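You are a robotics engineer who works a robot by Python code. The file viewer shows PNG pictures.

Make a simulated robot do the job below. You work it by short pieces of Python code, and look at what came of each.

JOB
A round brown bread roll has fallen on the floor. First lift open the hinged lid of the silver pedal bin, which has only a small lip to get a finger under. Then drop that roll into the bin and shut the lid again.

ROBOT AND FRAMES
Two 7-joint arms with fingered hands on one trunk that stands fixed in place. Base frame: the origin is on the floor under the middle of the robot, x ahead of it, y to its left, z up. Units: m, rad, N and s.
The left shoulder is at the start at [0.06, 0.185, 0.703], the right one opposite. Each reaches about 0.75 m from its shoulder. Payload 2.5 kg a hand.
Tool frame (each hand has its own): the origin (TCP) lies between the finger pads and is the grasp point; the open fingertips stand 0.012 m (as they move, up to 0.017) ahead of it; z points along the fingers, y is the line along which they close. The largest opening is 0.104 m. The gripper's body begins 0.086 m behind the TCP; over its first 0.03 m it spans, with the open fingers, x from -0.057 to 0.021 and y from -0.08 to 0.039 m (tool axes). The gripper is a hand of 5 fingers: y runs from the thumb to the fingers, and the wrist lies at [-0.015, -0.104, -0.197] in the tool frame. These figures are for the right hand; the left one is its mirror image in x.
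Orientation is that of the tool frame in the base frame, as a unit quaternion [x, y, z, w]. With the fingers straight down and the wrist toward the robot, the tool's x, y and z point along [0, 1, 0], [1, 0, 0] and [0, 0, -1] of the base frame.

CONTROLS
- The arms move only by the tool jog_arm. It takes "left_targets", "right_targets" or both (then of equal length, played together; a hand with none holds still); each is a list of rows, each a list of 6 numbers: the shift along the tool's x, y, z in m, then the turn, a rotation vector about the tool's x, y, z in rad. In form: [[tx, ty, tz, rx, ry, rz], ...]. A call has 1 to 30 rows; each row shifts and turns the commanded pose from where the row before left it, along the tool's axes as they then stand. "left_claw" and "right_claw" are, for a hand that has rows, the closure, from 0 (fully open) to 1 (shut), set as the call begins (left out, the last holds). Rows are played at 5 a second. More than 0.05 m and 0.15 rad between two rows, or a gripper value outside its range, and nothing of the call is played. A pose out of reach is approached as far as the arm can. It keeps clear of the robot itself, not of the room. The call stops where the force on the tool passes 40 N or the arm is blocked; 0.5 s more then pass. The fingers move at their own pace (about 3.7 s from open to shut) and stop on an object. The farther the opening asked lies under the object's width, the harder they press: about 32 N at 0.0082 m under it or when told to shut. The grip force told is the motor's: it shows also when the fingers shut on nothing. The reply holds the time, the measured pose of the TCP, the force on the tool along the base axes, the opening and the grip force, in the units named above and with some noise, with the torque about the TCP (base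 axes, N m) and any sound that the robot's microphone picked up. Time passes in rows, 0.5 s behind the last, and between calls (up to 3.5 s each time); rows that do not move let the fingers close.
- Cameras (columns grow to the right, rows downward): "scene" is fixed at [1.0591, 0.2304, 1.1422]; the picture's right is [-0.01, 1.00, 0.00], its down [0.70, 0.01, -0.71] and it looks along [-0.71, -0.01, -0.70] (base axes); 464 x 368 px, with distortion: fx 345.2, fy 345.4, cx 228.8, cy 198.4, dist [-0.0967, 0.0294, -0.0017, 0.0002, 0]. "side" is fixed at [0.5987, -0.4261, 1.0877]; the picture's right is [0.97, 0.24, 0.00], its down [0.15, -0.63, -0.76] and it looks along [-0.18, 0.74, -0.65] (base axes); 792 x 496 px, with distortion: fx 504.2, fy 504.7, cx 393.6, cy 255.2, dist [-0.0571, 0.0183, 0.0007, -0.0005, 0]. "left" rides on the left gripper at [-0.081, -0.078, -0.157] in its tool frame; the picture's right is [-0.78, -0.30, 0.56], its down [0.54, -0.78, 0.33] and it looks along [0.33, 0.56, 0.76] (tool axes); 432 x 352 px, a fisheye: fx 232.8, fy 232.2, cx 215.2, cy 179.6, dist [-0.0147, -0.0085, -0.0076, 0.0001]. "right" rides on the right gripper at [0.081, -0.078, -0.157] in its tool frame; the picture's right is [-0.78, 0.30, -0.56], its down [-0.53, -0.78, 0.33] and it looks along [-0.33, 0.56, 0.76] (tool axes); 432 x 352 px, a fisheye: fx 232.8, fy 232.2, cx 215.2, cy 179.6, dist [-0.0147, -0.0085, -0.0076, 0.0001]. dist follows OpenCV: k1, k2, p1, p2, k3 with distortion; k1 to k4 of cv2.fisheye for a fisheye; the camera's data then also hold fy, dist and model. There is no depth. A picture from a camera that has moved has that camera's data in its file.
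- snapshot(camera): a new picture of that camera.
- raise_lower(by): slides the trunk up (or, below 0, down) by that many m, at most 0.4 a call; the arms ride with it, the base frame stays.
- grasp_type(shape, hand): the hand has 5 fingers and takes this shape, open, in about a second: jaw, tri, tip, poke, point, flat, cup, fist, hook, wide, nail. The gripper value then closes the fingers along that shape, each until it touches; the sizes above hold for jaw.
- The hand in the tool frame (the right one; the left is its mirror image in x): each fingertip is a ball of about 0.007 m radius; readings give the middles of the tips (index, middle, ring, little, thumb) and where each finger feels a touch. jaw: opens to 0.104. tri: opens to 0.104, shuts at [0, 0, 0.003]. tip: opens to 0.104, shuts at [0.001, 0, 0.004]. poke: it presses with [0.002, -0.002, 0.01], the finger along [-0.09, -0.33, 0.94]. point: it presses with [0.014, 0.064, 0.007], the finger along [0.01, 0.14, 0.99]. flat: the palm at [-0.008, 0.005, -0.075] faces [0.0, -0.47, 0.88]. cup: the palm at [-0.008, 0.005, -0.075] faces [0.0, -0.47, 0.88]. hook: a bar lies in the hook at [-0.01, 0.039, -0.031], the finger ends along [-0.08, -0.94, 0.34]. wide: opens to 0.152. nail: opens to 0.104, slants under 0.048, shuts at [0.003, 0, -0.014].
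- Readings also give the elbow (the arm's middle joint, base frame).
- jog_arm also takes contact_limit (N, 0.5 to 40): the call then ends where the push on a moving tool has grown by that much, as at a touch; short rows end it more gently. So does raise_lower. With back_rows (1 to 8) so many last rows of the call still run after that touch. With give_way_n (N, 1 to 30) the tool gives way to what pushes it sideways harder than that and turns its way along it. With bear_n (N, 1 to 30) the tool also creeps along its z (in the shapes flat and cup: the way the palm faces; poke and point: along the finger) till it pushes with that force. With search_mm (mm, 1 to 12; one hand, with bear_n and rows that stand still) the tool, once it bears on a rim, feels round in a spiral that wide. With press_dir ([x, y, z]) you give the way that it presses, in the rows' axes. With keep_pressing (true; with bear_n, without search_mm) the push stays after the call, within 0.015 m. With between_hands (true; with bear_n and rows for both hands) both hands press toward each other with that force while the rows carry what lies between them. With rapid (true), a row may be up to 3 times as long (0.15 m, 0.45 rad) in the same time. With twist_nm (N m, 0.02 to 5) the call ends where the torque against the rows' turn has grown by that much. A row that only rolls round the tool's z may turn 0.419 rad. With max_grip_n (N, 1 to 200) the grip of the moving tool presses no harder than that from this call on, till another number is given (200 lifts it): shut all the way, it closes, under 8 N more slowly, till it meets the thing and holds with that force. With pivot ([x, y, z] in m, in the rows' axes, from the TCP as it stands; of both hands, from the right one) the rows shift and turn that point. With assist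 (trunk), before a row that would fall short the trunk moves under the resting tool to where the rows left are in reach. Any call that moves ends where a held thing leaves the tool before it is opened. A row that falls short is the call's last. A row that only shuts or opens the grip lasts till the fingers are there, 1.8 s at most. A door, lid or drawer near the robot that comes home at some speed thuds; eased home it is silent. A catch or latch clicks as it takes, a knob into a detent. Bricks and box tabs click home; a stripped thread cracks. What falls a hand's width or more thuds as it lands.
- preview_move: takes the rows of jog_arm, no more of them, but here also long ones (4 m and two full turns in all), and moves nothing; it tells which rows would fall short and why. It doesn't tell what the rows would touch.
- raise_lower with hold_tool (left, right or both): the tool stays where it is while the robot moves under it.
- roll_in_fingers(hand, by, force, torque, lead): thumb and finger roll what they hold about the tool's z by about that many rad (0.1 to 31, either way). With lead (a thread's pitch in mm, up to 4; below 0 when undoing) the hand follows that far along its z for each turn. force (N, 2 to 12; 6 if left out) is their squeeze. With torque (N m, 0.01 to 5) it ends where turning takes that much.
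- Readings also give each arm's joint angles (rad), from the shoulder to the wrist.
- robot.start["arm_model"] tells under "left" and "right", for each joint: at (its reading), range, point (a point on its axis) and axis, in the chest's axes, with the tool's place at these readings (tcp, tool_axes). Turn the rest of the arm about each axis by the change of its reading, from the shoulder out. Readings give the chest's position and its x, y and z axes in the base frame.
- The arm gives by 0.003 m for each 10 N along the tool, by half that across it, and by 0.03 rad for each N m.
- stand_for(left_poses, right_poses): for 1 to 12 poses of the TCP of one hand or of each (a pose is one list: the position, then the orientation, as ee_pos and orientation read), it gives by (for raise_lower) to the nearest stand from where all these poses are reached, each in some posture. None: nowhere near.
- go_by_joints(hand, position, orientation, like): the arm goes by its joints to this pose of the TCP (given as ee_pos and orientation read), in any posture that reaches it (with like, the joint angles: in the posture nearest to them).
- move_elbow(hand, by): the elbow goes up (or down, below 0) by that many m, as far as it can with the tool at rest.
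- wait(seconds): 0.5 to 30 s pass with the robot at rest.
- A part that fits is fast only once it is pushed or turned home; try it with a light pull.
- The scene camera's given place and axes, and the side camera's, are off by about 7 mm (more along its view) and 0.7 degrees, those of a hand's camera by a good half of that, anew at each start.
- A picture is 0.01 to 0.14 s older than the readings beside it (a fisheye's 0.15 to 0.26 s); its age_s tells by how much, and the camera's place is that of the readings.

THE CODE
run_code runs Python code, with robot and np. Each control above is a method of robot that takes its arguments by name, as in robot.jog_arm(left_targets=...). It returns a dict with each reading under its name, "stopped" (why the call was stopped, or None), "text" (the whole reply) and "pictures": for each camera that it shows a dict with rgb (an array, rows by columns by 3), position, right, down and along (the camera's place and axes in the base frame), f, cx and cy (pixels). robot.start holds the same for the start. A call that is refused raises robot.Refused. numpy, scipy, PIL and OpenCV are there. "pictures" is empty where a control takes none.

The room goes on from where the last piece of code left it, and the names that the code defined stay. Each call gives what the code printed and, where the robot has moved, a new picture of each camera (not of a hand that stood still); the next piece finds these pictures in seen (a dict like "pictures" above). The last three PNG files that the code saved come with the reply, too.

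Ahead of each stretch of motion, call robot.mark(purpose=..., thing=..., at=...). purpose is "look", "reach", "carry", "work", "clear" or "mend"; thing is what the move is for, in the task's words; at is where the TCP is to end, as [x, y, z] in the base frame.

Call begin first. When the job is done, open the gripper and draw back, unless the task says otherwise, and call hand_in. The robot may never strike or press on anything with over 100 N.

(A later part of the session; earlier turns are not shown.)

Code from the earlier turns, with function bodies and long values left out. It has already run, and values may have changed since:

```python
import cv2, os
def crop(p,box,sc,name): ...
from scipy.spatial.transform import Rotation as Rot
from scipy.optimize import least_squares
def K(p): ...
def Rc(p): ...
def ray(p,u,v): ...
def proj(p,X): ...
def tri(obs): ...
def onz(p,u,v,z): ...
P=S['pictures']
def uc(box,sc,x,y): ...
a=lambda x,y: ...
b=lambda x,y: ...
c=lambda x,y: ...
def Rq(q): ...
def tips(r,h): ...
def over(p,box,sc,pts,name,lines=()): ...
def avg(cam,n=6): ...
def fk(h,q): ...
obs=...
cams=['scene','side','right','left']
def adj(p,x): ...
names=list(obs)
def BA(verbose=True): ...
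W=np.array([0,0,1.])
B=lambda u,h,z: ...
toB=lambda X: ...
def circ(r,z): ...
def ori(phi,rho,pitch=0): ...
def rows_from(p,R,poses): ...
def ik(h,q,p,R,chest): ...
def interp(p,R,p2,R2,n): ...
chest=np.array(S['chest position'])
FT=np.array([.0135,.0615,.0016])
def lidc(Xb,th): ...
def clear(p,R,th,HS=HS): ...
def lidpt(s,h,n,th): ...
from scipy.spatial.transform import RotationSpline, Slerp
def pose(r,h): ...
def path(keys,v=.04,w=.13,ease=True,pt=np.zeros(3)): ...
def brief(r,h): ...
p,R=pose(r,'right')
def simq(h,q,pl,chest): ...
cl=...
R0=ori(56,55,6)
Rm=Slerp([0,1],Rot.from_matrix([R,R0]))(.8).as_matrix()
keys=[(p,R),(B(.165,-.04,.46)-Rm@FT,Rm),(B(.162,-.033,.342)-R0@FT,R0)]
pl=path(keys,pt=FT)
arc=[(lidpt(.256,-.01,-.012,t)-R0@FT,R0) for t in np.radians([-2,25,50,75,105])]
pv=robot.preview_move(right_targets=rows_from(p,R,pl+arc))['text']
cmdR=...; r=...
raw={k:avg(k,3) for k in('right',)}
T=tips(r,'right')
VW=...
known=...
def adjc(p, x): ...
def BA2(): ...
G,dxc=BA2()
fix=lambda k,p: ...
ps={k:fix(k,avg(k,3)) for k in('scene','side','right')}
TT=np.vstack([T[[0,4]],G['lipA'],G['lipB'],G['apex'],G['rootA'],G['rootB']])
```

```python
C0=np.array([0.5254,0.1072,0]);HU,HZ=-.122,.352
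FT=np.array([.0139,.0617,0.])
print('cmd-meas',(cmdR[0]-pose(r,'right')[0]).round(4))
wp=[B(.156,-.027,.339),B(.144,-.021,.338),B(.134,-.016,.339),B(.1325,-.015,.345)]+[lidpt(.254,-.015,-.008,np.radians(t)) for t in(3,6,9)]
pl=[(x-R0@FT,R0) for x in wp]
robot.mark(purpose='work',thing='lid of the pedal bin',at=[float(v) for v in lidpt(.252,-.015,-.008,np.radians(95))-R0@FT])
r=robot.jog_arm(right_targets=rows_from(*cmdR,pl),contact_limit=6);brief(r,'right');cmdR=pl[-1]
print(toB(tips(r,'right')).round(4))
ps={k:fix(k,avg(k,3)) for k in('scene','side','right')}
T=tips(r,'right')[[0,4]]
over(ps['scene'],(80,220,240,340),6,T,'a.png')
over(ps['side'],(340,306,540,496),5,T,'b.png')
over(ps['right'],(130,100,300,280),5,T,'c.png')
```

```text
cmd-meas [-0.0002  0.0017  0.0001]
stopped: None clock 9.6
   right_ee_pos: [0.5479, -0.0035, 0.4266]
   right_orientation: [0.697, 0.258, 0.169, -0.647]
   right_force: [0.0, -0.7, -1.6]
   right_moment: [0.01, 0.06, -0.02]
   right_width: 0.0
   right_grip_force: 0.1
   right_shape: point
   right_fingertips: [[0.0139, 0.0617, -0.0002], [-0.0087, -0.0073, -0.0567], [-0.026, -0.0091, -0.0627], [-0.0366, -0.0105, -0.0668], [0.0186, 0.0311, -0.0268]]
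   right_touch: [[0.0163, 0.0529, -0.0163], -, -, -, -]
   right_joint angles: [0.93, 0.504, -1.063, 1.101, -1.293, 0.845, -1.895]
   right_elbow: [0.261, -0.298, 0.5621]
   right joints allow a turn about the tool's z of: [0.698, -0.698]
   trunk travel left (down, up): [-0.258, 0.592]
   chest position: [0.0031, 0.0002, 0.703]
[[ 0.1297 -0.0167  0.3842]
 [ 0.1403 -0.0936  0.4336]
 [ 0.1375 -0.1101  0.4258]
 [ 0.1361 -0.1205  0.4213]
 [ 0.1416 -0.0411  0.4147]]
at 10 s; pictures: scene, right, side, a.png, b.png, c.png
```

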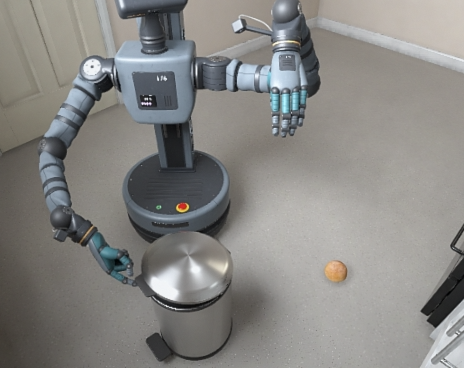

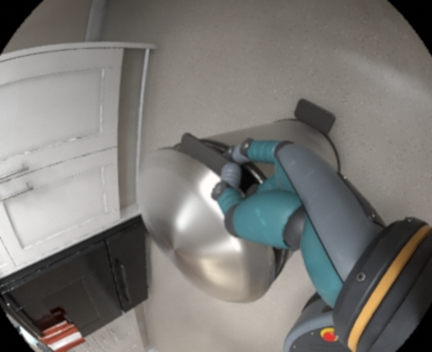

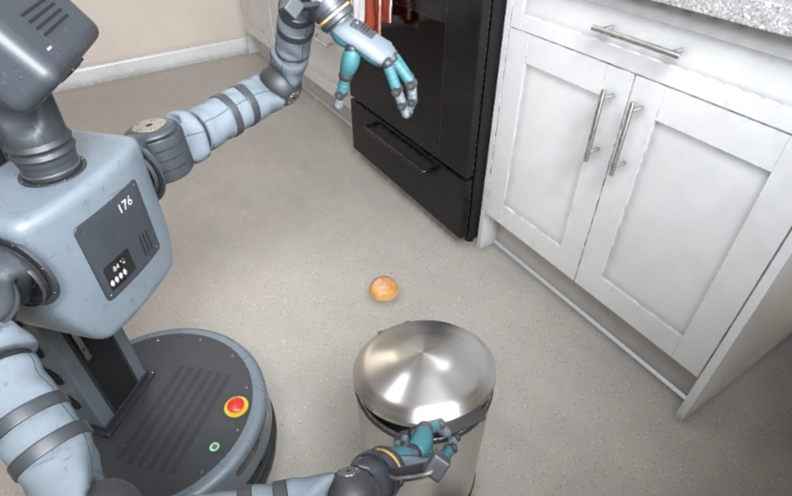

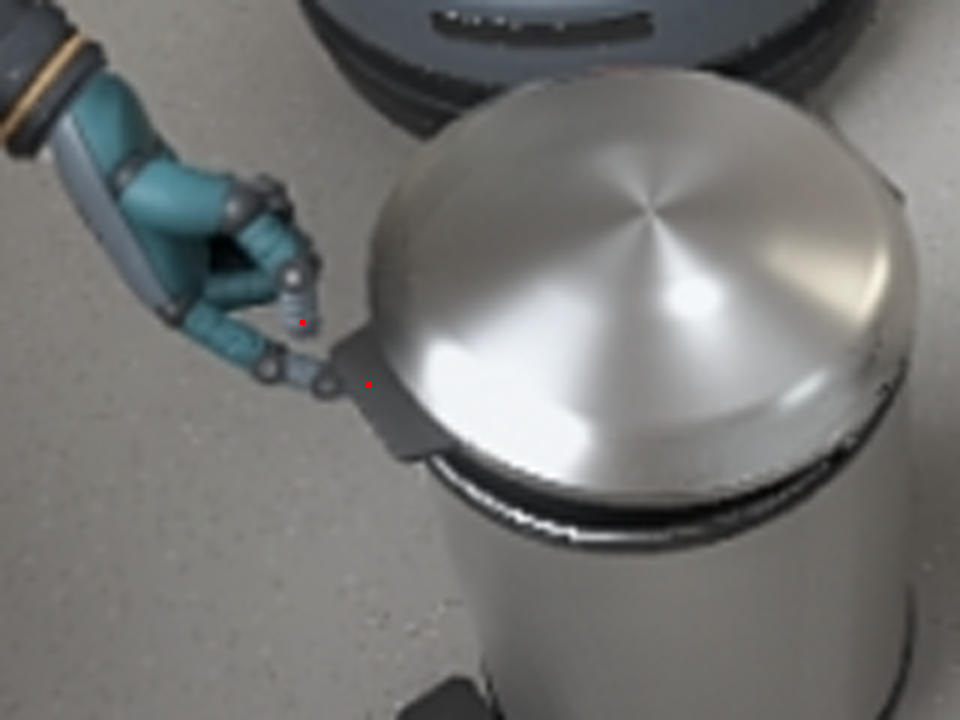

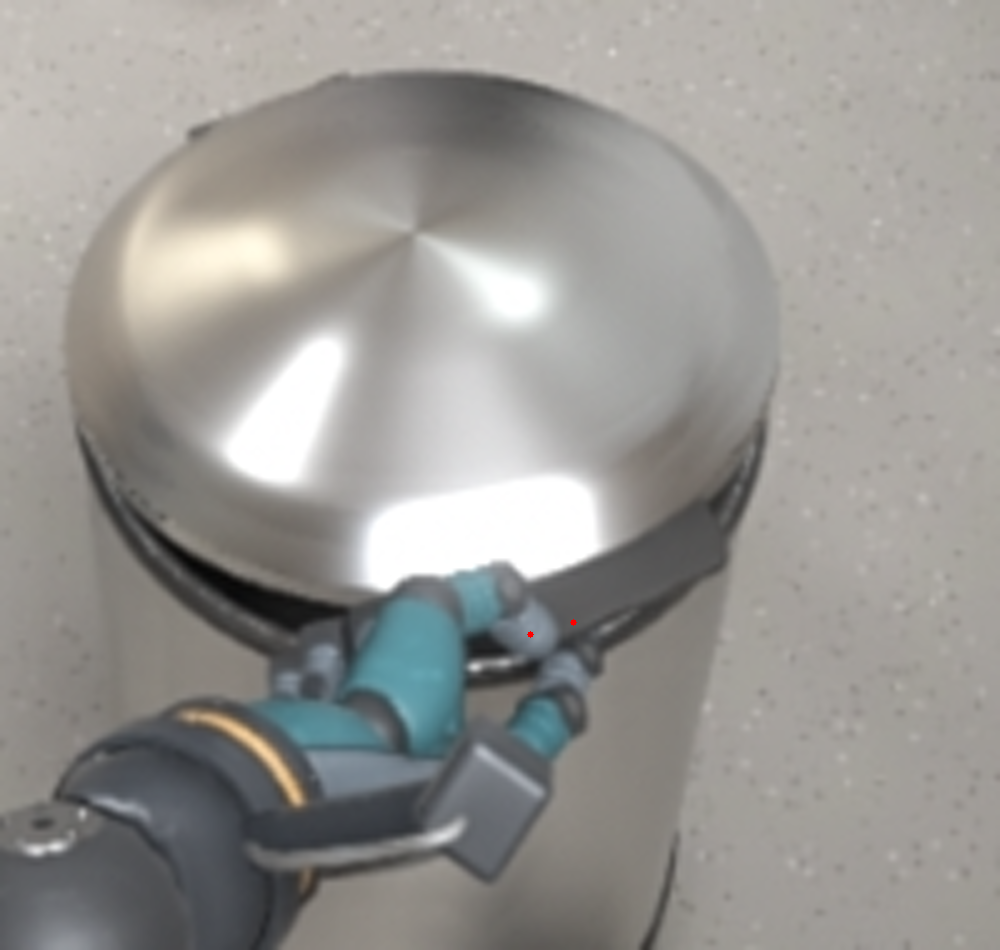

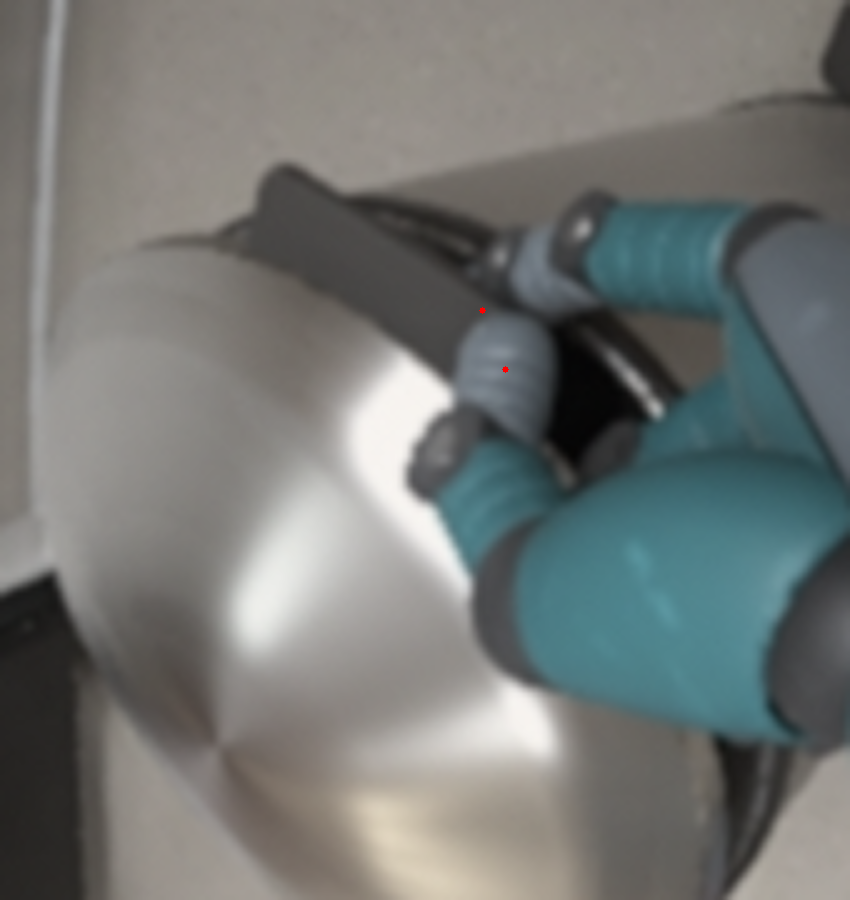

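```python
th=[11,14.5,19,24,29,34,39,44,49,54,59,63.5,67.5,70]
pl=[(lidpt(np.interp(t,[9,35],[.254,.251]),-.015,-.008,np.radians(t))-R0@FT,R0) for t in th]
r=robot.jog_arm(right_targets=rows_from(*cmdR,pl));brief(r,'right');cmdR=pl[-1]
print(toB(tips(r,'right')).round(4))
ps={k:fix(k,avg(k,3)) for k in('scene','side','right','left')}
T=tips(r,'right')[[0,4]]
def lidlines(t):
    t=np.radians(t)
    return [np.array([lidpt(-HU+.123*np.cos(q),.123*np.sin(q),0,t) for q in np.linspace(0,2*np.pi,60)]),
            np.array([lidpt(-HU+u_,h_,0,t) for u_,h_ in[(.119,-.037),(.144,-.034),(.144,.034),(.119,.037)]])]
over(ps['scene'],(120,160,270,320),6,T,'a.png',lidlines(70))
over(ps['side'],(310,220,510,450),4,T,'b.png',lidlines(70))
over(ps['right'],(130,100,350,340),4,T,'c.png',lidlines(70))
```

```text
stopped: None clock 12.7
   right_ee_pos: [0.4457, 0.1193, 0.627]
   right_orientation: [0.697, 0.258, 0.17, -0.647]
   right_force: [-0.5, -0.1, 0.3]
   right_moment: [0.0, 0.0, 0.02]
   right_width: 0.0959
   right_grip_force: 0.2
   right_shape: point
   right_fingertips: [[0.0143, 0.0611, 0.0003], [-0.0087, -0.0073, -0.0567], [-0.026, -0.0091, -0.0627], [-0.0366, -0.0105, -0.0668], [0.0186, 0.0311, -0.0268]]
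   right_joint angles: [1.328, 0.518, -1.187, 1.845, -1.745, 0.915, -0.735]
   right_elbow: [0.2967, -0.3057, 0.6507]
   right joints allow a turn about the tool's z of: [2.618, -3.84]
   trunk travel left (down, up): [-0.258, 0.592]
   chest position: [0.0029, 0.0005, 0.703]
[[-0.0305 -0.0173  0.5854]
 [-0.0195 -0.0946  0.6339]
 [-0.0223 -0.1111  0.6261]
 [-0.0238 -0.1215  0.6217]
 [-0.0181 -0.0421  0.6151]]
at 13 s; pictures: scene, right, side, a.png, b.png, c.png
```

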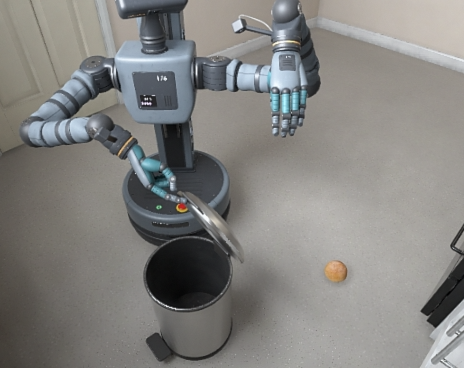

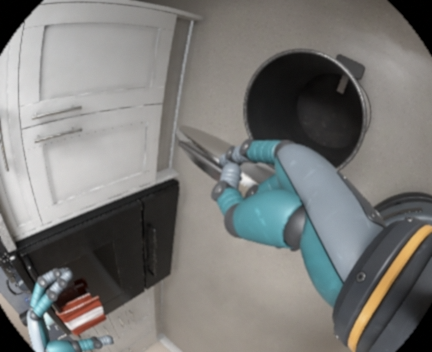

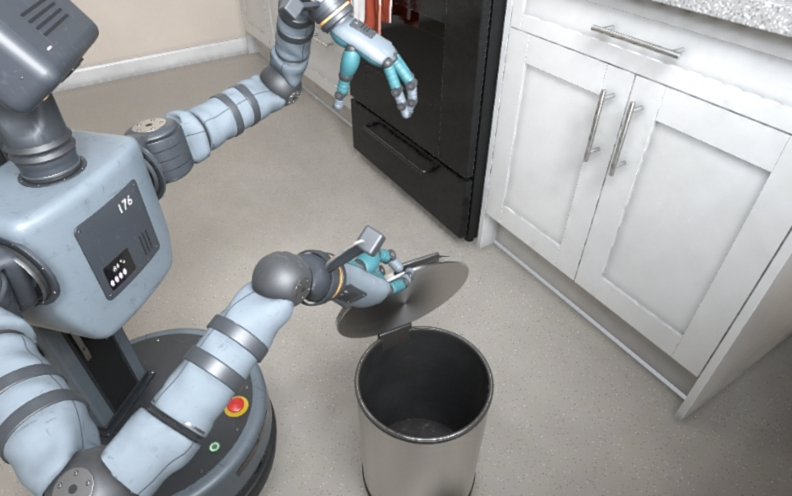

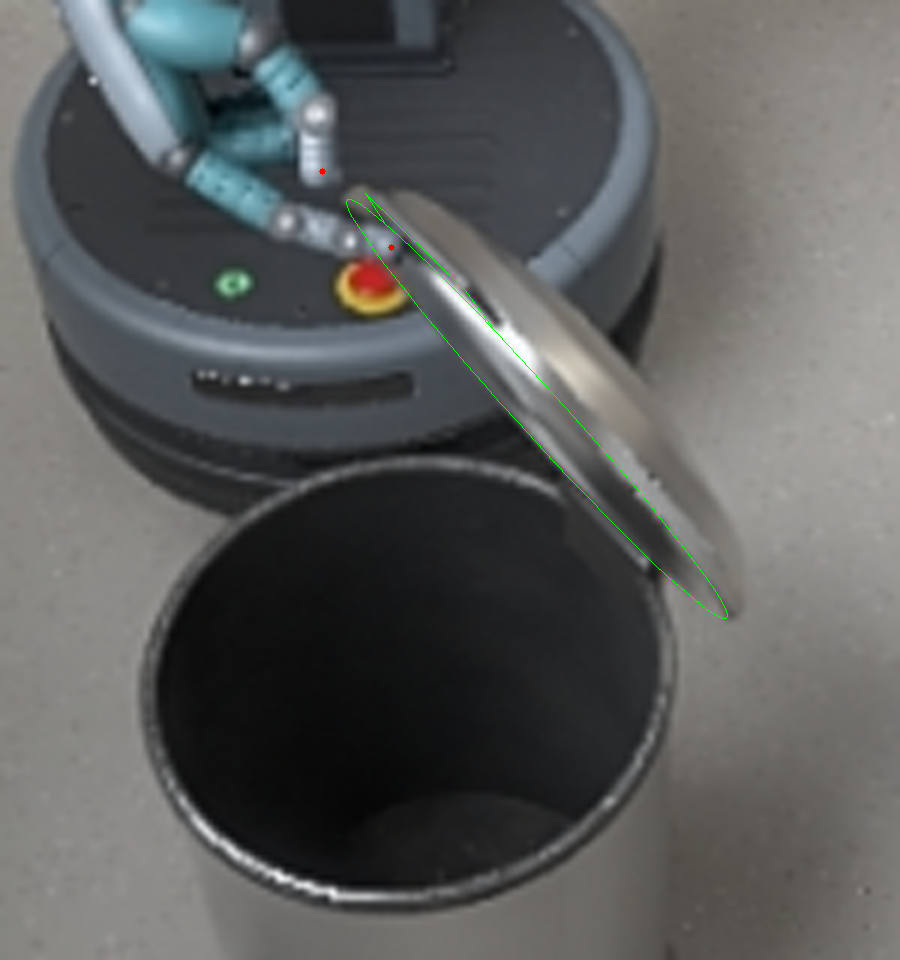

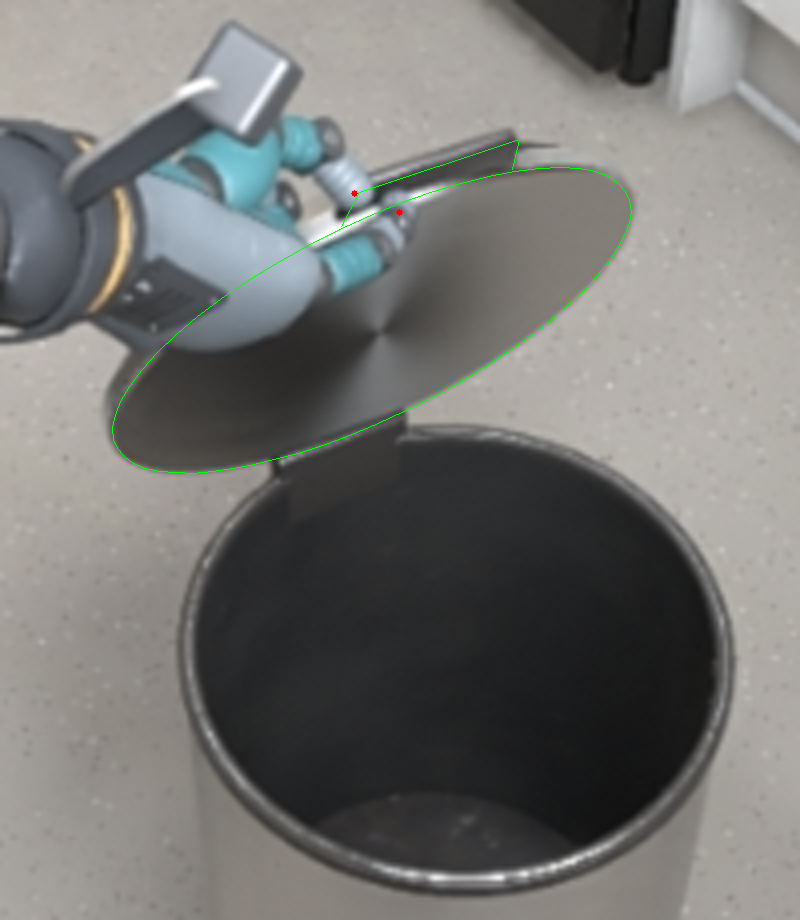

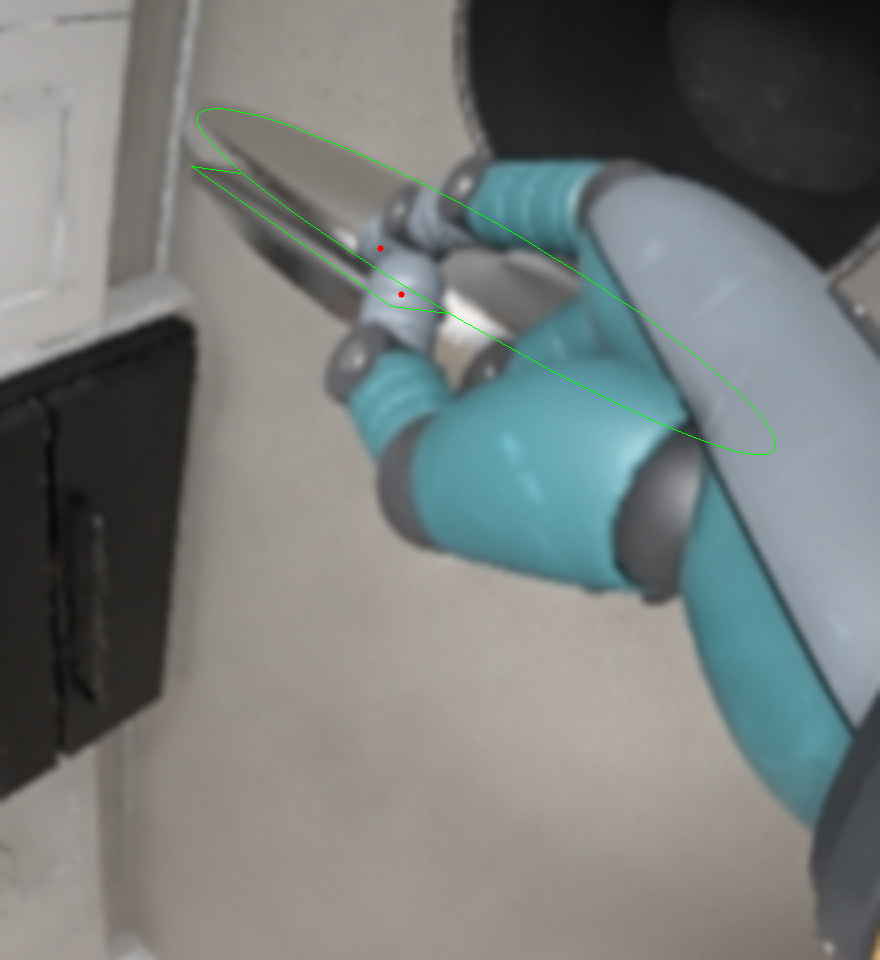

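```python
th=[73,76,79,82,85,88,91,94]
pl=[(lidpt(.252,-.015,-.008,np.radians(t))-R0@FT,R0) for t in th]
r=robot.jog_arm(right_targets=rows_from(*cmdR,pl),contact_limit=2);brief(r,'right');cmdR=pl[-1] if not r['stopped'] else pose(r,'right')
print(toB(tips(r,'right')).round(4))
ps={k:fix(k,avg(k,3)) for k in('scene','side','right','left')}
T=tips(r,'right')[[0,4]]
over(ps['scene'],(140,150,290,310),6,T,'a.png',lidlines(94))
over(ps['side'],(290,180,510,450),4,T,'b.png',lidlines(94))
over(ps['left'],(200,80,432,352),3,T,'c.png',lidlines(94))
```

```text
stopped: None clock 17.3
   right_ee_pos: [0.3821, 0.1991, 0.6464]
   right_orientation: [0.697, 0.257, 0.171, -0.648]
   right_force: [-0.1, 0.0, 0.6]
   right_moment: [0.01, 0.01, 0.0]
   right_width: 0.0959
   right_grip_force: 0.1
   right_shape: point
   right_fingertips: [[0.0143, 0.062, 0.0002], [-0.0087, -0.0073, -0.0567], [-0.026, -0.0091, -0.0627], [-0.0366, -0.0105, -0.0668], [0.0186, 0.0311, -0.0268]]
   right_joint angles: [1.419, 0.279, -1.257, 1.948, -2.011, 0.991, -0.304]
   right_elbow: [0.3234, -0.2391, 0.6701]
   right joints allow a turn about the tool's z of: [6.283, -0.698]
   trunk travel left (down, up): [-0.258, 0.592]
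   chest position: [0.0024, 0.0013, 0.7015]
[[-0.1321 -0.0154  0.604 ]
 [-0.1216 -0.0931  0.6532]
 [-0.1245 -0.1096  0.6454]
 [-0.126  -0.12    0.6409]
 [-0.1202 -0.0406  0.6344]]
at 17 s; pictures: scene, right, side, a.png, b.png, c.png
```

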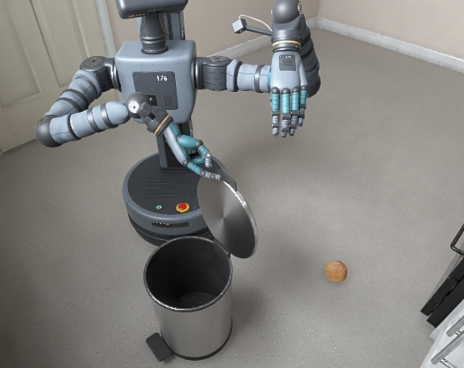

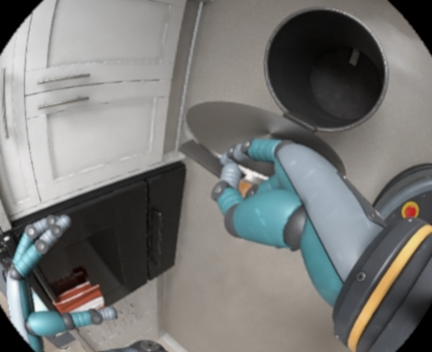

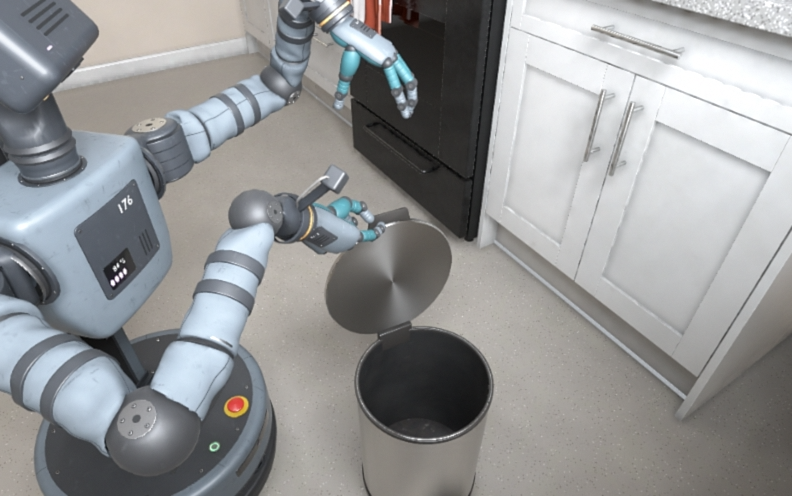

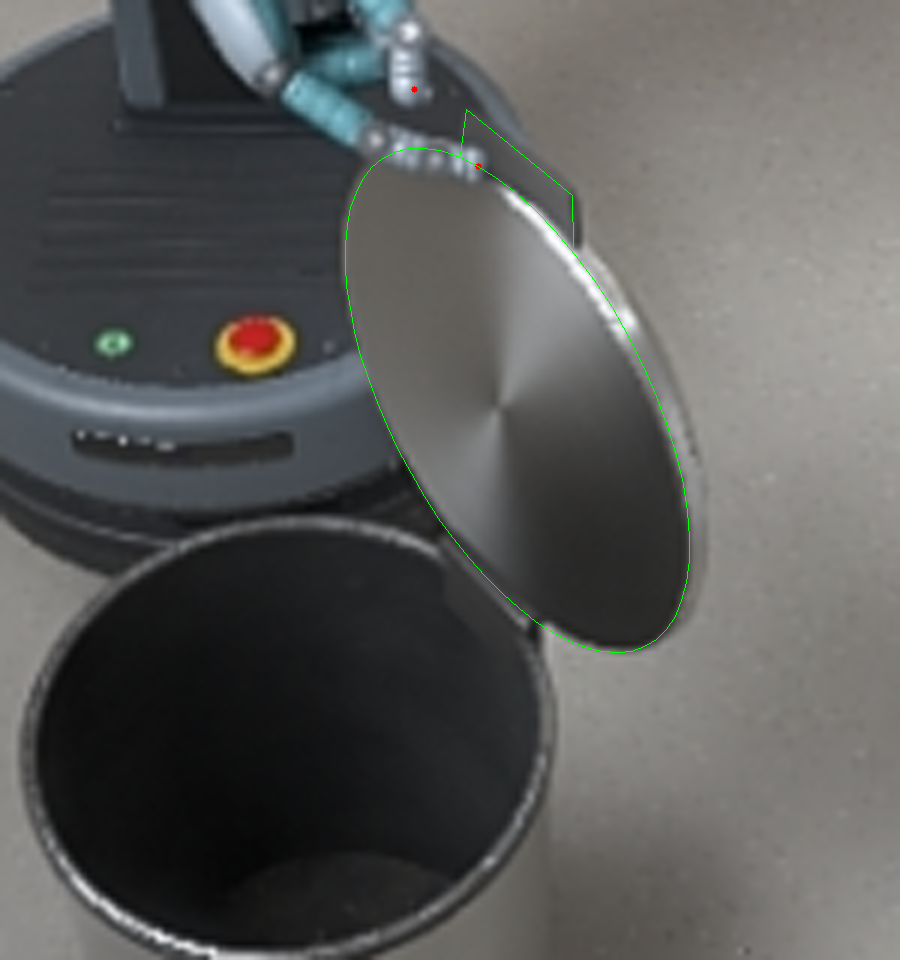

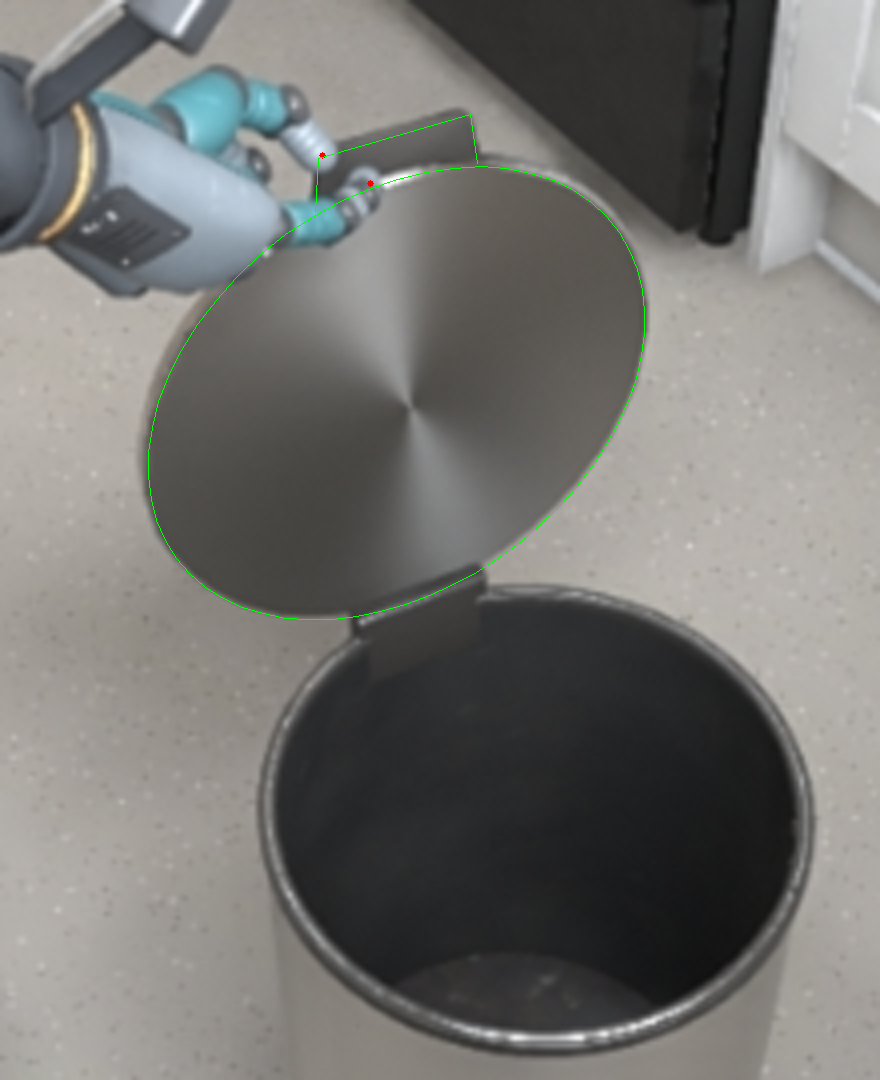

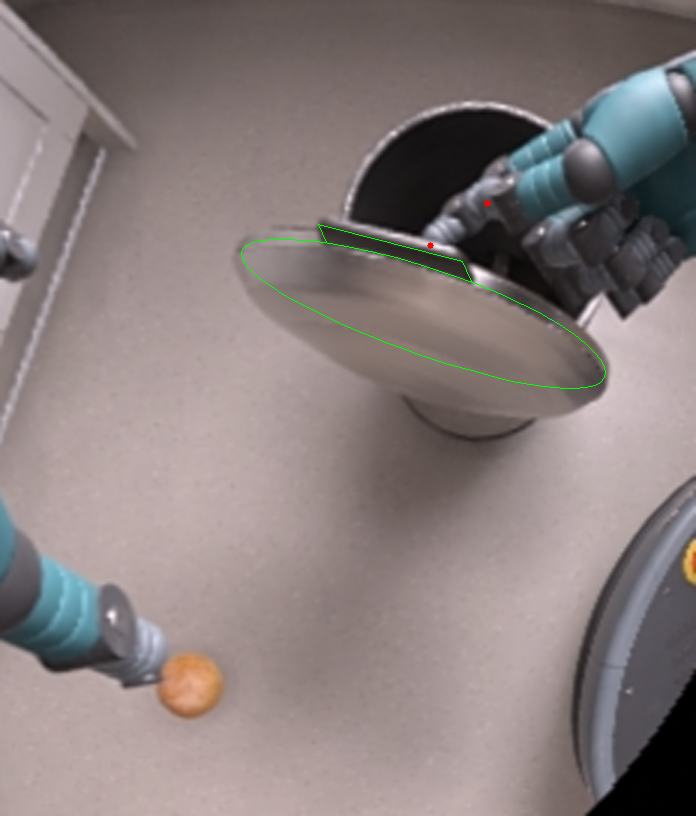

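```python
pr=fix('right',P['right']);psd=fix('side',P['side']);psc=fix('scene',P['scene']);plf=fix('left',P['left'])
print('wall',[onz(pr,*q,0).round(2) for q in[(152,50),(185,170),(215,250),(258,345)]])
print('cab',[onz(psd,*q,0).round(2) for q in[(680,418),(495,243),(470,240),(355,150)]])
def blob(p,X,rad=22):
    u,v=proj(p,X)[0];im=p['rgb'].astype(float);sc=6
    x0,y0=int(max(u-rad,0)),int(max(v-rad,0));sub=cv2.resize(im[y0:y0+2*rad,x0:x0+2*rad],None,fx=sc,fy=sc,interpolation=cv2.INTER_CUBIC)
    s=(sub[...,0]-sub[...,2])/(sub[...,0]+sub[...,2]+1);m=(s>(np.median(s[0])+np.percentile(s,93))/2).astype(np.uint8)
    cn=max(cv2.findContours(m,cv2.RETR_EXTERNAL,cv2.CHAIN_APPROX_NONE)[0],key=cv2.contourArea)[:,0]
    px=(cn+.5)/sc-.5+[x0,y0]
    D=np.array([ray(p,*q)[1] for q in px[::3]]);d=D.mean(0);d/=np.linalg.norm(d)
    e1=np.cross(d,W);e1/=np.linalg.norm(e1);e2=np.cross(e1,d);L=(.022-p['position'][2])/d[2]
    print('centre',(p['position']+d*L).round(4),'w',(np.ptp(D@e1)*L).round(4),'h',(np.ptp(D@e2)*L).round(4),'elev',np.degrees(np.arcsin(-d[2])).round(0),'across',e1.round(2))
    return D
for k in('scene','side','left'): blob(ps[k],G['roll'])
def down(head,tilt=0):
    a_=np.radians(head);y=np.array([np.cos(a_),np.sin(a_),0]);z=-W
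    return np.c_[np.cross(y,z),y,z]@Rot.from_rotvec([np.radians(tilt),0,0]).as_matrix()
for hd in(30,45,60):
    print(hd,robot.stand_for(left_poses=[[.307,.637,.014]+[float(v) for v in Rot.from_matrix(down(hd)).as_quat()]])['text'])
    pL,RL=pose(r,'left');plL=path([(pL,RL),(np.array([.307,.637,.26]),down(hd))])
    print(robot.preview_move(left_targets=rows_from(pL,RL,plL))['text'].split('\n')[0]);print(simq('left',r['left_joint angles'],plL,chest)[[0,5,-1]].round(2))
```

```text
wall [array([1.71, 0.45, 0.  ]), array([ 1.08, -0.14,  0.  ]), array([ 0.79, -0.45,  0.  ]), array([ 0.38, -0.91,  0.  ])]
cab [array([1.13, 0.38, 0.  ]), array([0.62, 0.95, 0.  ]), array([0.54, 0.95, 0.  ]), array([-0.04,  1.46,  0.  ])]
centre [0.3115 0.6357 0.022 ] w 0.0871 h 0.0828 elev 53.0 across [ 0.47  0.88 -0.  ]
centre [0.282  0.6188 0.022 ] w 0.0945 h 0.1334 elev 45.0 across [ 0.96  0.29 -0.  ]
centre [0.3043 0.6386 0.022 ] w 0.091 h 0.0856 elev 66.0 across [ 1.    0.02 -0.  ]
30 by: None
every row is in reach
[[ 1.6   1.24 -0.62  1.82  1.46 -1.98  0.48  0.  ]
 [ 1.3   1.87 -1.07  2.    1.53 -1.16  0.37  0.  ]
 [ 0.25  1.34 -1.13  0.8   2.86 -0.26 -0.99  0.01]]
45 by: None
every row is in reach
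[[ 1.6   1.24 -0.62  1.82  1.46 -1.98  0.48  0.  ]
 [ 1.3   1.87 -1.05  2.03  1.47 -1.19  0.49  0.  ]
 [ 0.93  1.38 -2.05  0.96  1.07 -0.01  1.27  0.04]]
60 by: None
every row is in reach
[[ 1.6   1.24 -0.62  1.82  1.46 -1.98  0.49  0.  ]
 [ 1.29  1.86 -1.04  2.06  1.4  -1.23  0.62  0.  ]
 [ 0.88  1.38 -1.9   1.04  0.8  -0.28  1.68  0.  ]]
at 17 s; pictures: scene, side
```

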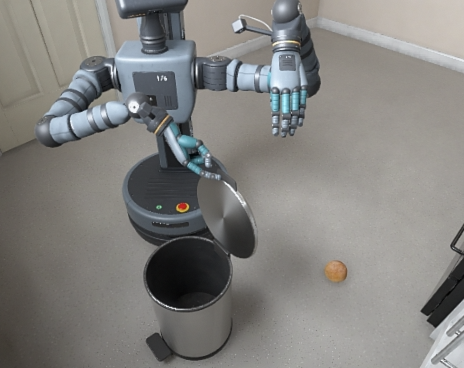

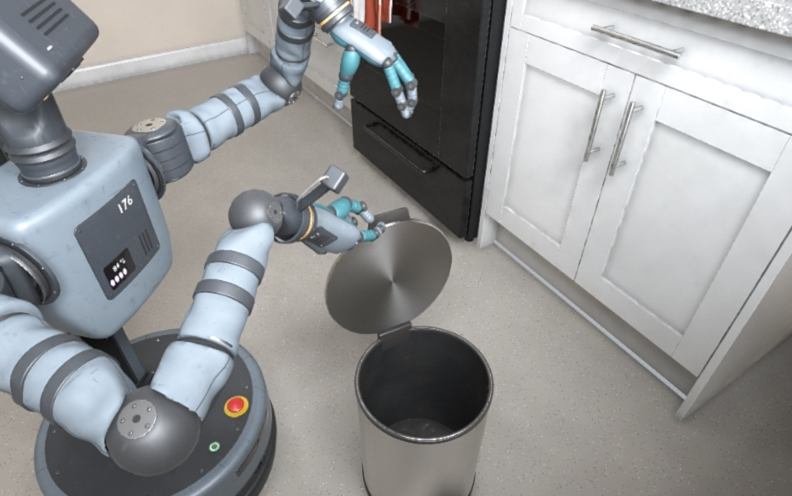

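```python
for z in(.012,.016,.02,.03,.05,.1):
    print(z,robot.stand_for(left_poses=[[.307,.637,z]+[float(v) for v in Rot.from_matrix(down(65)).as_quat()]])['text'])
def arm(h,q,chest): return fk(h,q)[2][[1,3,5]]+chest
def armclear(h,q,chest,th=np.radians(94)):
    s,e,w=arm(h,q,chest);pts=np.array([s+(e-s)*t for t in np.linspace(0,1,6)]+[e+(w-e)*t for t in np.linspace(0,1,8)])
    return clear(np.zeros(3),np.eye(3),th,np.c_[pts,np.full(len(pts),.052)]).min()
for hd in(0,15,65,80):
    plL=path([(pL,RL),(np.array([.307,.637,.36]),down(hd))])+[(np.array([.307,.637,z]),down(hd)) for z in(.33,.3,.265)]
    plC=path([plL[-1],(np.array([.34,.52,.58]),down(hd*.7+12)),(np.array([.45,.23,.70]),down(39)),(B(.01,0,.56),down(39)),(B(.01,0,.42),down(39))])
    print(hd,robot.preview_move(left_targets=rows_from(pL,RL,plL[::2]+plC[::2]))['text'].split('\n')[0])
    Q=simq('left',r['left_joint angles'],plL+plC,chest);print(Q[[len(plL)-4,len(plL)-1,len(plL)+15,-1]].round(2));print(min(armclear('left',q,chest) for q in Q),arm('left',Q[-1],chest).round(2))
```

```text
0.012 by: None
0.016 by: None
0.02 by: -0.2
0.03 by: -0.2
0.05 by: -0.2
0.1 by: -0.2
0 left hand would fall short: row 8, 10, 21, 22, 23, 24 (row 8: joint 5 at its end (1 is at the shoulder); short by 0.017 m and 0.0 rad; another posture of the arm reaches the last pose; with assist the robot looks for a place from which the rows are in reach)
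[[ 1.82  1.59 -2.57  0.86  2.86 -0.73 -1.38  1.08]
 [ 1.69  1.6  -2.57  1.09  2.86 -0.42 -1.36  7.02]
 [ 1.86  1.2  -1.1   1.93  1.28 -2.01  1.09  0.01]
 [ 1.47  0.36 -1.74  1.5   0.87 -1.56  1.9   0.  ]]
0.004115052505974957 [[0.06 0.18 0.7 ]
 [0.32 0.26 0.67]
 [0.44 0.04 0.62]]
15 left hand would fall short: row 9, 10, 11, 23, 24 (row 9: joint 1, 3 at its end (1 is at the shoulder); short by 0.03 m and 0.0 rad; another posture of the arm reaches the last pose; with assist the robot looks for a place from which the rows are in reach)
[[ 1.48  1.64 -2.2   0.99  2.69 -0.51 -1.03  0.02]
 [ 0.28  1.23 -1.02  0.51  2.86 -0.6  -1.33  0.11]
 [ 0.09  2.57  0.06  1.93  2.   -1.01  1.07  0.01]
 [-1.15  2.57  0.85  1.88  1.12 -1.11  2.1   8.69]]
0.021978577436093265 [[0.06 0.18 0.7 ]
 [0.28 0.32 0.79]
 [0.4  0.13 0.66]]
65 left hand would fall short: row 23, 24 (row 23: the arm would meet the other arm; short by 0.049 m and 0.0 rad; another posture of the arm reaches the last pose; with assist the robot looks for a place from which the rows are in reach)
[[ 1.07  1.66 -1.71  1.37  0.96 -0.63  1.37  0.  ]
 [ 0.86  1.39 -1.83  1.07  0.83 -0.38  1.7   0.01]
 [ 2.14  1.16 -1.46  1.92  1.32 -2.01  1.31  0.  ]
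 [ 1.51  0.36 -1.8   1.5   0.91 -1.52  1.93  0.  ]]
0.007573114410591109 [[0.06 0.18 0.7 ]
 [0.32 0.26 0.68]
 [0.44 0.04 0.62]]
80 left hand would fall short: row 23, 24 (row 23: the arm would meet the other arm; short by 0.047 m and 0.0 rad; another posture of the arm reaches the last pose; with assist the robot looks for a place from which the rows are in reach)
[[ 1.02  1.6  -1.62  1.36  0.93 -0.85  1.61  0.  ]
 [ 0.83  1.34 -1.73  1.06  0.89 -0.61  1.81  0.  ]
 [ 2.21  1.15 -1.55  1.91  1.34 -2.    1.36  0.  ]
 [ 1.55  0.35 -1.85  1.5   0.95 -1.49  1.95  0.  ]]
0.011277334438702831 [[0.06 0.18 0.7 ]
 [0.32 0.26 0.69]
 [0.44 0.04 0.62]]
at 17 s; pictures: scene, side
```

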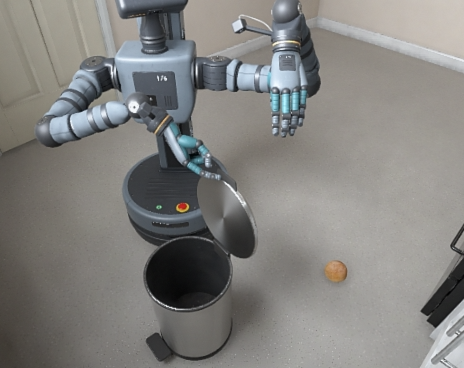

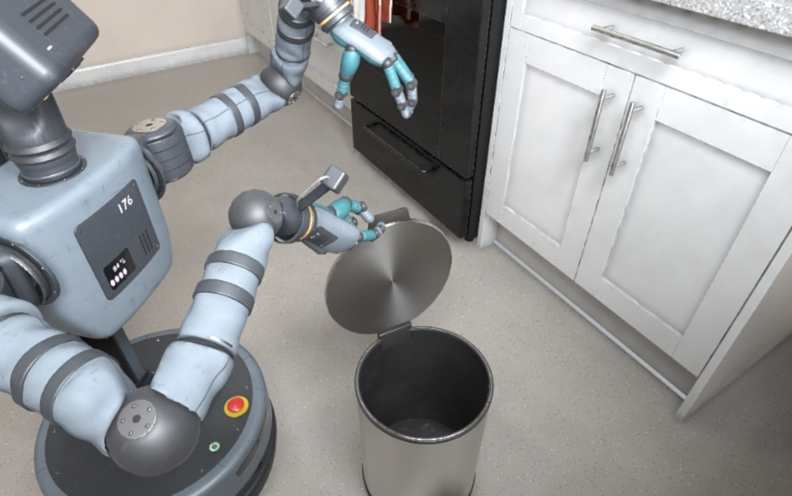

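```python
Rpark=ori(35,35,15);ppark=np.array([.55,-.15,.60])-Rpark@FT
robot.mark(purpose='clear',thing='lid of the pedal bin',at=[float(v) for v in ppark])
pl=[(lidpt(.252,-.015,-.008,np.radians(t))-R0@FT,R0) for t in(92,88,84)]
r=robot.jog_arm(right_targets=rows_from(*cmdR,pl));brief(r,'right');cmdR=pl[-1]
ps={k:fix(k,avg(k,2)) for k in('scene','side')}
T=tips(r,'right')[[0,4]]
over(ps['scene'],(140,150,290,310),6,T,'a.png',lidlines(94))
```

```text
stopped: None clock 18.3
   right_ee_pos: [0.4098, 0.1646, 0.6435]
   right_orientation: [0.696, 0.258, 0.171, -0.648]
   right_force: [0.5, 0.0, -0.3]
   right_moment: [-0.02, 0.03, -0.01]
   right_width: 0.0959
   right_grip_force: 0.1
   right_shape: point
   right_fingertips: [[0.0143, 0.062, 0.0002], [-0.0087, -0.0073, -0.0567], [-0.026, -0.0091, -0.0627], [-0.0366, -0.0105, -0.0668], [0.0186, 0.0311, -0.0268]]
   right_joint angles: [1.398, 0.396, -1.229, 1.922, -1.888, 0.949, -0.473]
   right_elbow: [0.3141, -0.2713, 0.6666]
   right joints allow a turn about the tool's z of: [6.283, -3.665]
   trunk travel left (down, up): [-0.258, 0.592]
   chest position: [0.0025, 0.001, 0.7015]
at 18 s; pictures: scene, right, side, a.png
```

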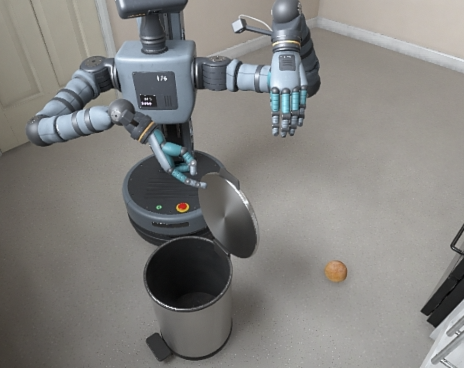

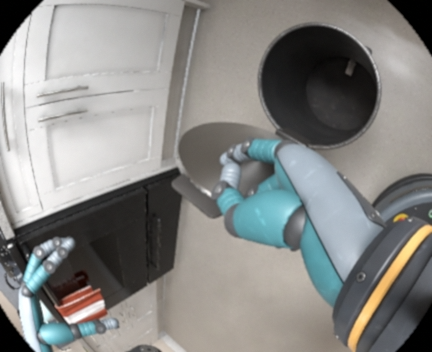

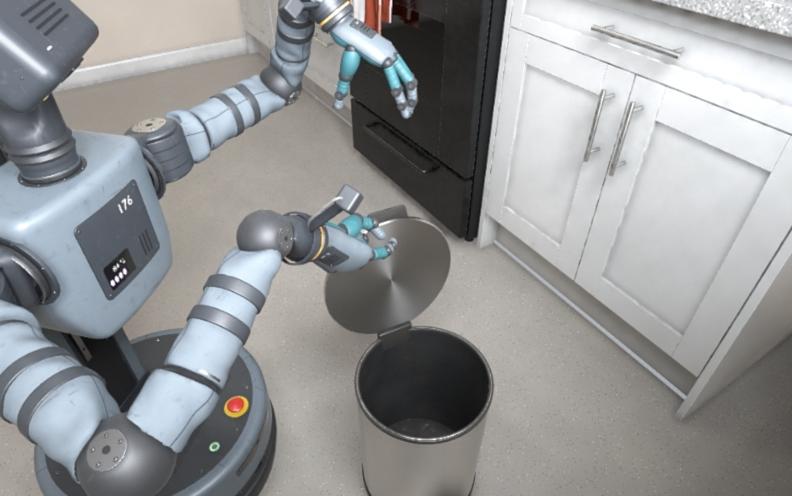

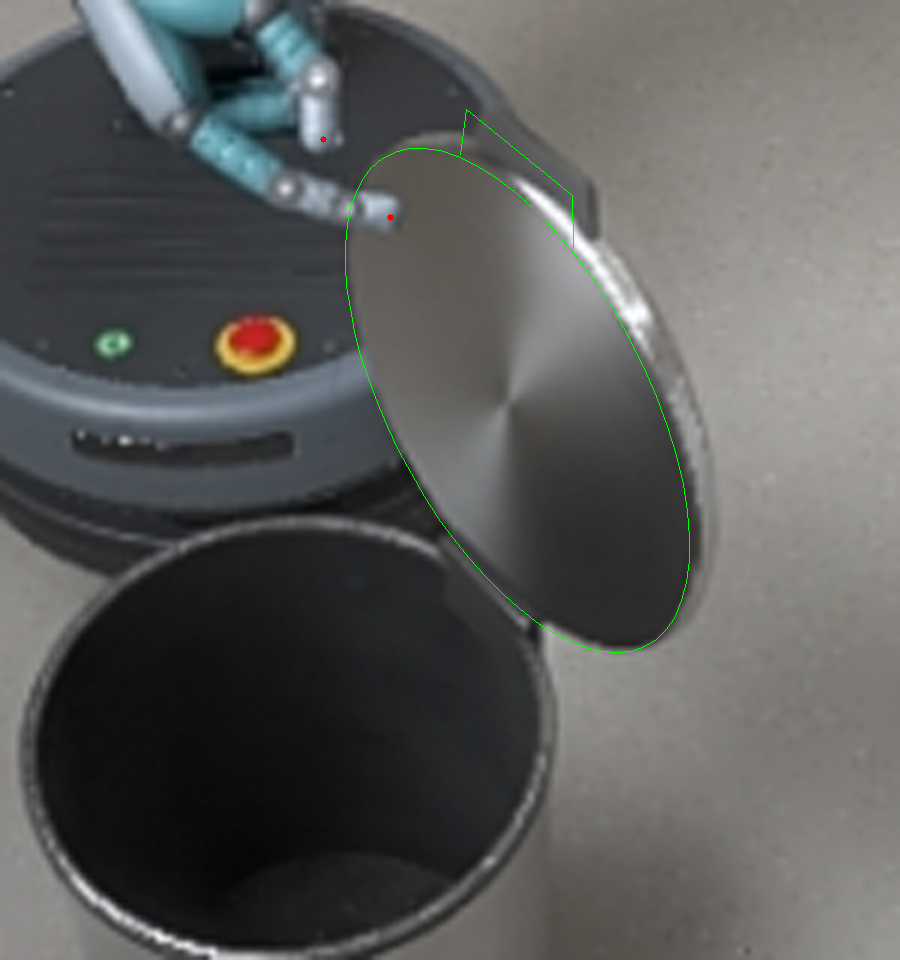

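```python
def resample(start,pl,n):
    Ps=np.array([start[0]]+[a_ for a_,b_ in pl]);Rs=Rot.from_matrix([start[1]]+[b_ for a_,b_ in pl]);t=np.linspace(0,1,len(Ps));sl=Slerp(t,Rs)
    return [(np.array([np.interp(x,t,Ps[:,i]) for i in range(3)]),sl(x).as_matrix()) for x in np.arange(1,n+1)/n]
pL,RL=pose(r,'left');RG=down(70)
roll=np.array([.307,.637,0])
plL=path([(pL,RL),(np.array([.35,.52,.62]),down(35)),(roll+[0,0,.345]-RG@[.006,0,0],RG)])
plR=resample(cmdR,path([cmdR,(ppark,Rpark)],pt=FT),len(plL))
Q=simq('left',r['left_joint angles'],plL,chest)
print(len(plL),min(armclear('left',q,chest,np.radians(115)) for q in Q),armclear('left',Q[-1],chest-[0,0,.235],np.radians(115)))
QR=simq('right',r['right_joint angles'],plR,chest);print(QR[-1].round(2),arm('right',QR[-1],chest-[0,0,.235]).round(2),clear(ppark-[0,0,.235],Rpark,1.7).min())
pv=robot.preview_move(left_targets=rows_from(pL,RL,plL),right_targets=rows_from(*cmdR,plR))['text'];print(pv)
if pv.startswith('every row'):
    robot.mark(purpose='reach',thing='bread roll',at=[.307,.637,.016])
    r=robot.jog_arm(left_targets=rows_from(pL,RL,plL),right_targets=rows_from(*cmdR,plR),left_claw=0);print(r['stopped'],r['left_ee_pos'],r['right_ee_pos'],r['chest position'])
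    if not r['stopped']:
        r=robot.raise_lower(by=-.235);brief(r,'both')
        ps={k:fix(k,avg(k,3)) for k in('scene','side','left')}
        T=np.vstack([tips(r,'left'),roll+[0,0,.022]])
        over(ps['scene'],(290,210,380,300),10,T,'a.png')
        over(ps['left'],(130,110,350,340),4,T,'c.png')
```

```text
16 0.1927412215009906 0.18031680751447643
[ 1.26  1.26 -1.14  2.04 -1.7   0.75 -1.09  0.  ] [[ 0.06 -0.19  0.47]
 [ 0.16 -0.44  0.44]
 [ 0.35 -0.28  0.49]] 0.13560670067388297
every row is in reach
left fingertips at the last pose, as now bent (base frame): [[0.338, 0.687, 0.342], [0.323, 0.693, 0.341], [0.307, 0.7, 0.345], [0.292, 0.702, 0.364], [0.293, 0.579, 0.343]]
right fingertips at the last pose, as now bent (base frame): [[0.549, -0.151, 0.599], [0.469, -0.18, 0.633], [0.456, -0.186, 0.623], [0.447, -0.19, 0.615], [0.522, -0.164, 0.626]]
None [0.312, 0.6338, 0.3462] [0.4932, -0.1297, 0.6217] [0.002, 0.0007, 0.7035]
stopped: None clock 26.2
   clock: 26.2
   left_ee_pos: [0.3125, 0.6343, 0.1109]
   left_orientation: [0.176, 0.984, -0.001, 0.002]
   left_force: [0.3, -0.3, 0.2]
   left_moment: [0.01, 0.0, 0.03]
   left_width: 0.1037
   left_grip_force: 0.1
   left_shape: jaw
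   left_fingertips: [[-0.0055, 0.0578, 0.0029], [0.0105, 0.059, 0.004], [0.0282, 0.0598, 0.0005], [0.0431, 0.0569, -0.0194], [0.0002, -0.0592, 0.0025]]
   left_joint angles: [0.96, 1.59, -1.625, 1.325, 0.929, -0.67, 1.497]
   left_elbow: [0.0744, 0.4555, 0.4574]
   right_ee_pos: [0.4948, -0.128, 0.3883]
   right_orientation: [0.747, 0.268, 0.352, -0.497]
   right_force: [-0.1, 0.4, 0.3]
   right_moment: [0.0, 0.05, 0.0]
   right_width: 0.0959
   right_grip_force: 0.0
   right_shape: point
   right_fingertips: [[0.0143, 0.062, 0.0002], [-0.0087, -0.0073, -0.0567], [-0.026, -0.0091, -0.0627], [-0.0366, -0.0105, -0.0668], [0.0186, 0.0311, -0.0268]]
   right_joint angles: [1.274, 1.257, -1.155, 2.04, -1.707, 0.733, -1.091]
   right_elbow: [0.1582, -0.4369, 0.4468]
   trunk travel left (down, up): [-0.023, 0.827]
   chest position: [0.0005, -0.0, 0.4663]
   chest axes: [[1.0, 0.0, -0.0025], [0.0, 1.0, -0.0011], [0.0025, 0.0011, 1.0]]
at 26 s; pictures: scene, right, left, side, a.png, c.png
```

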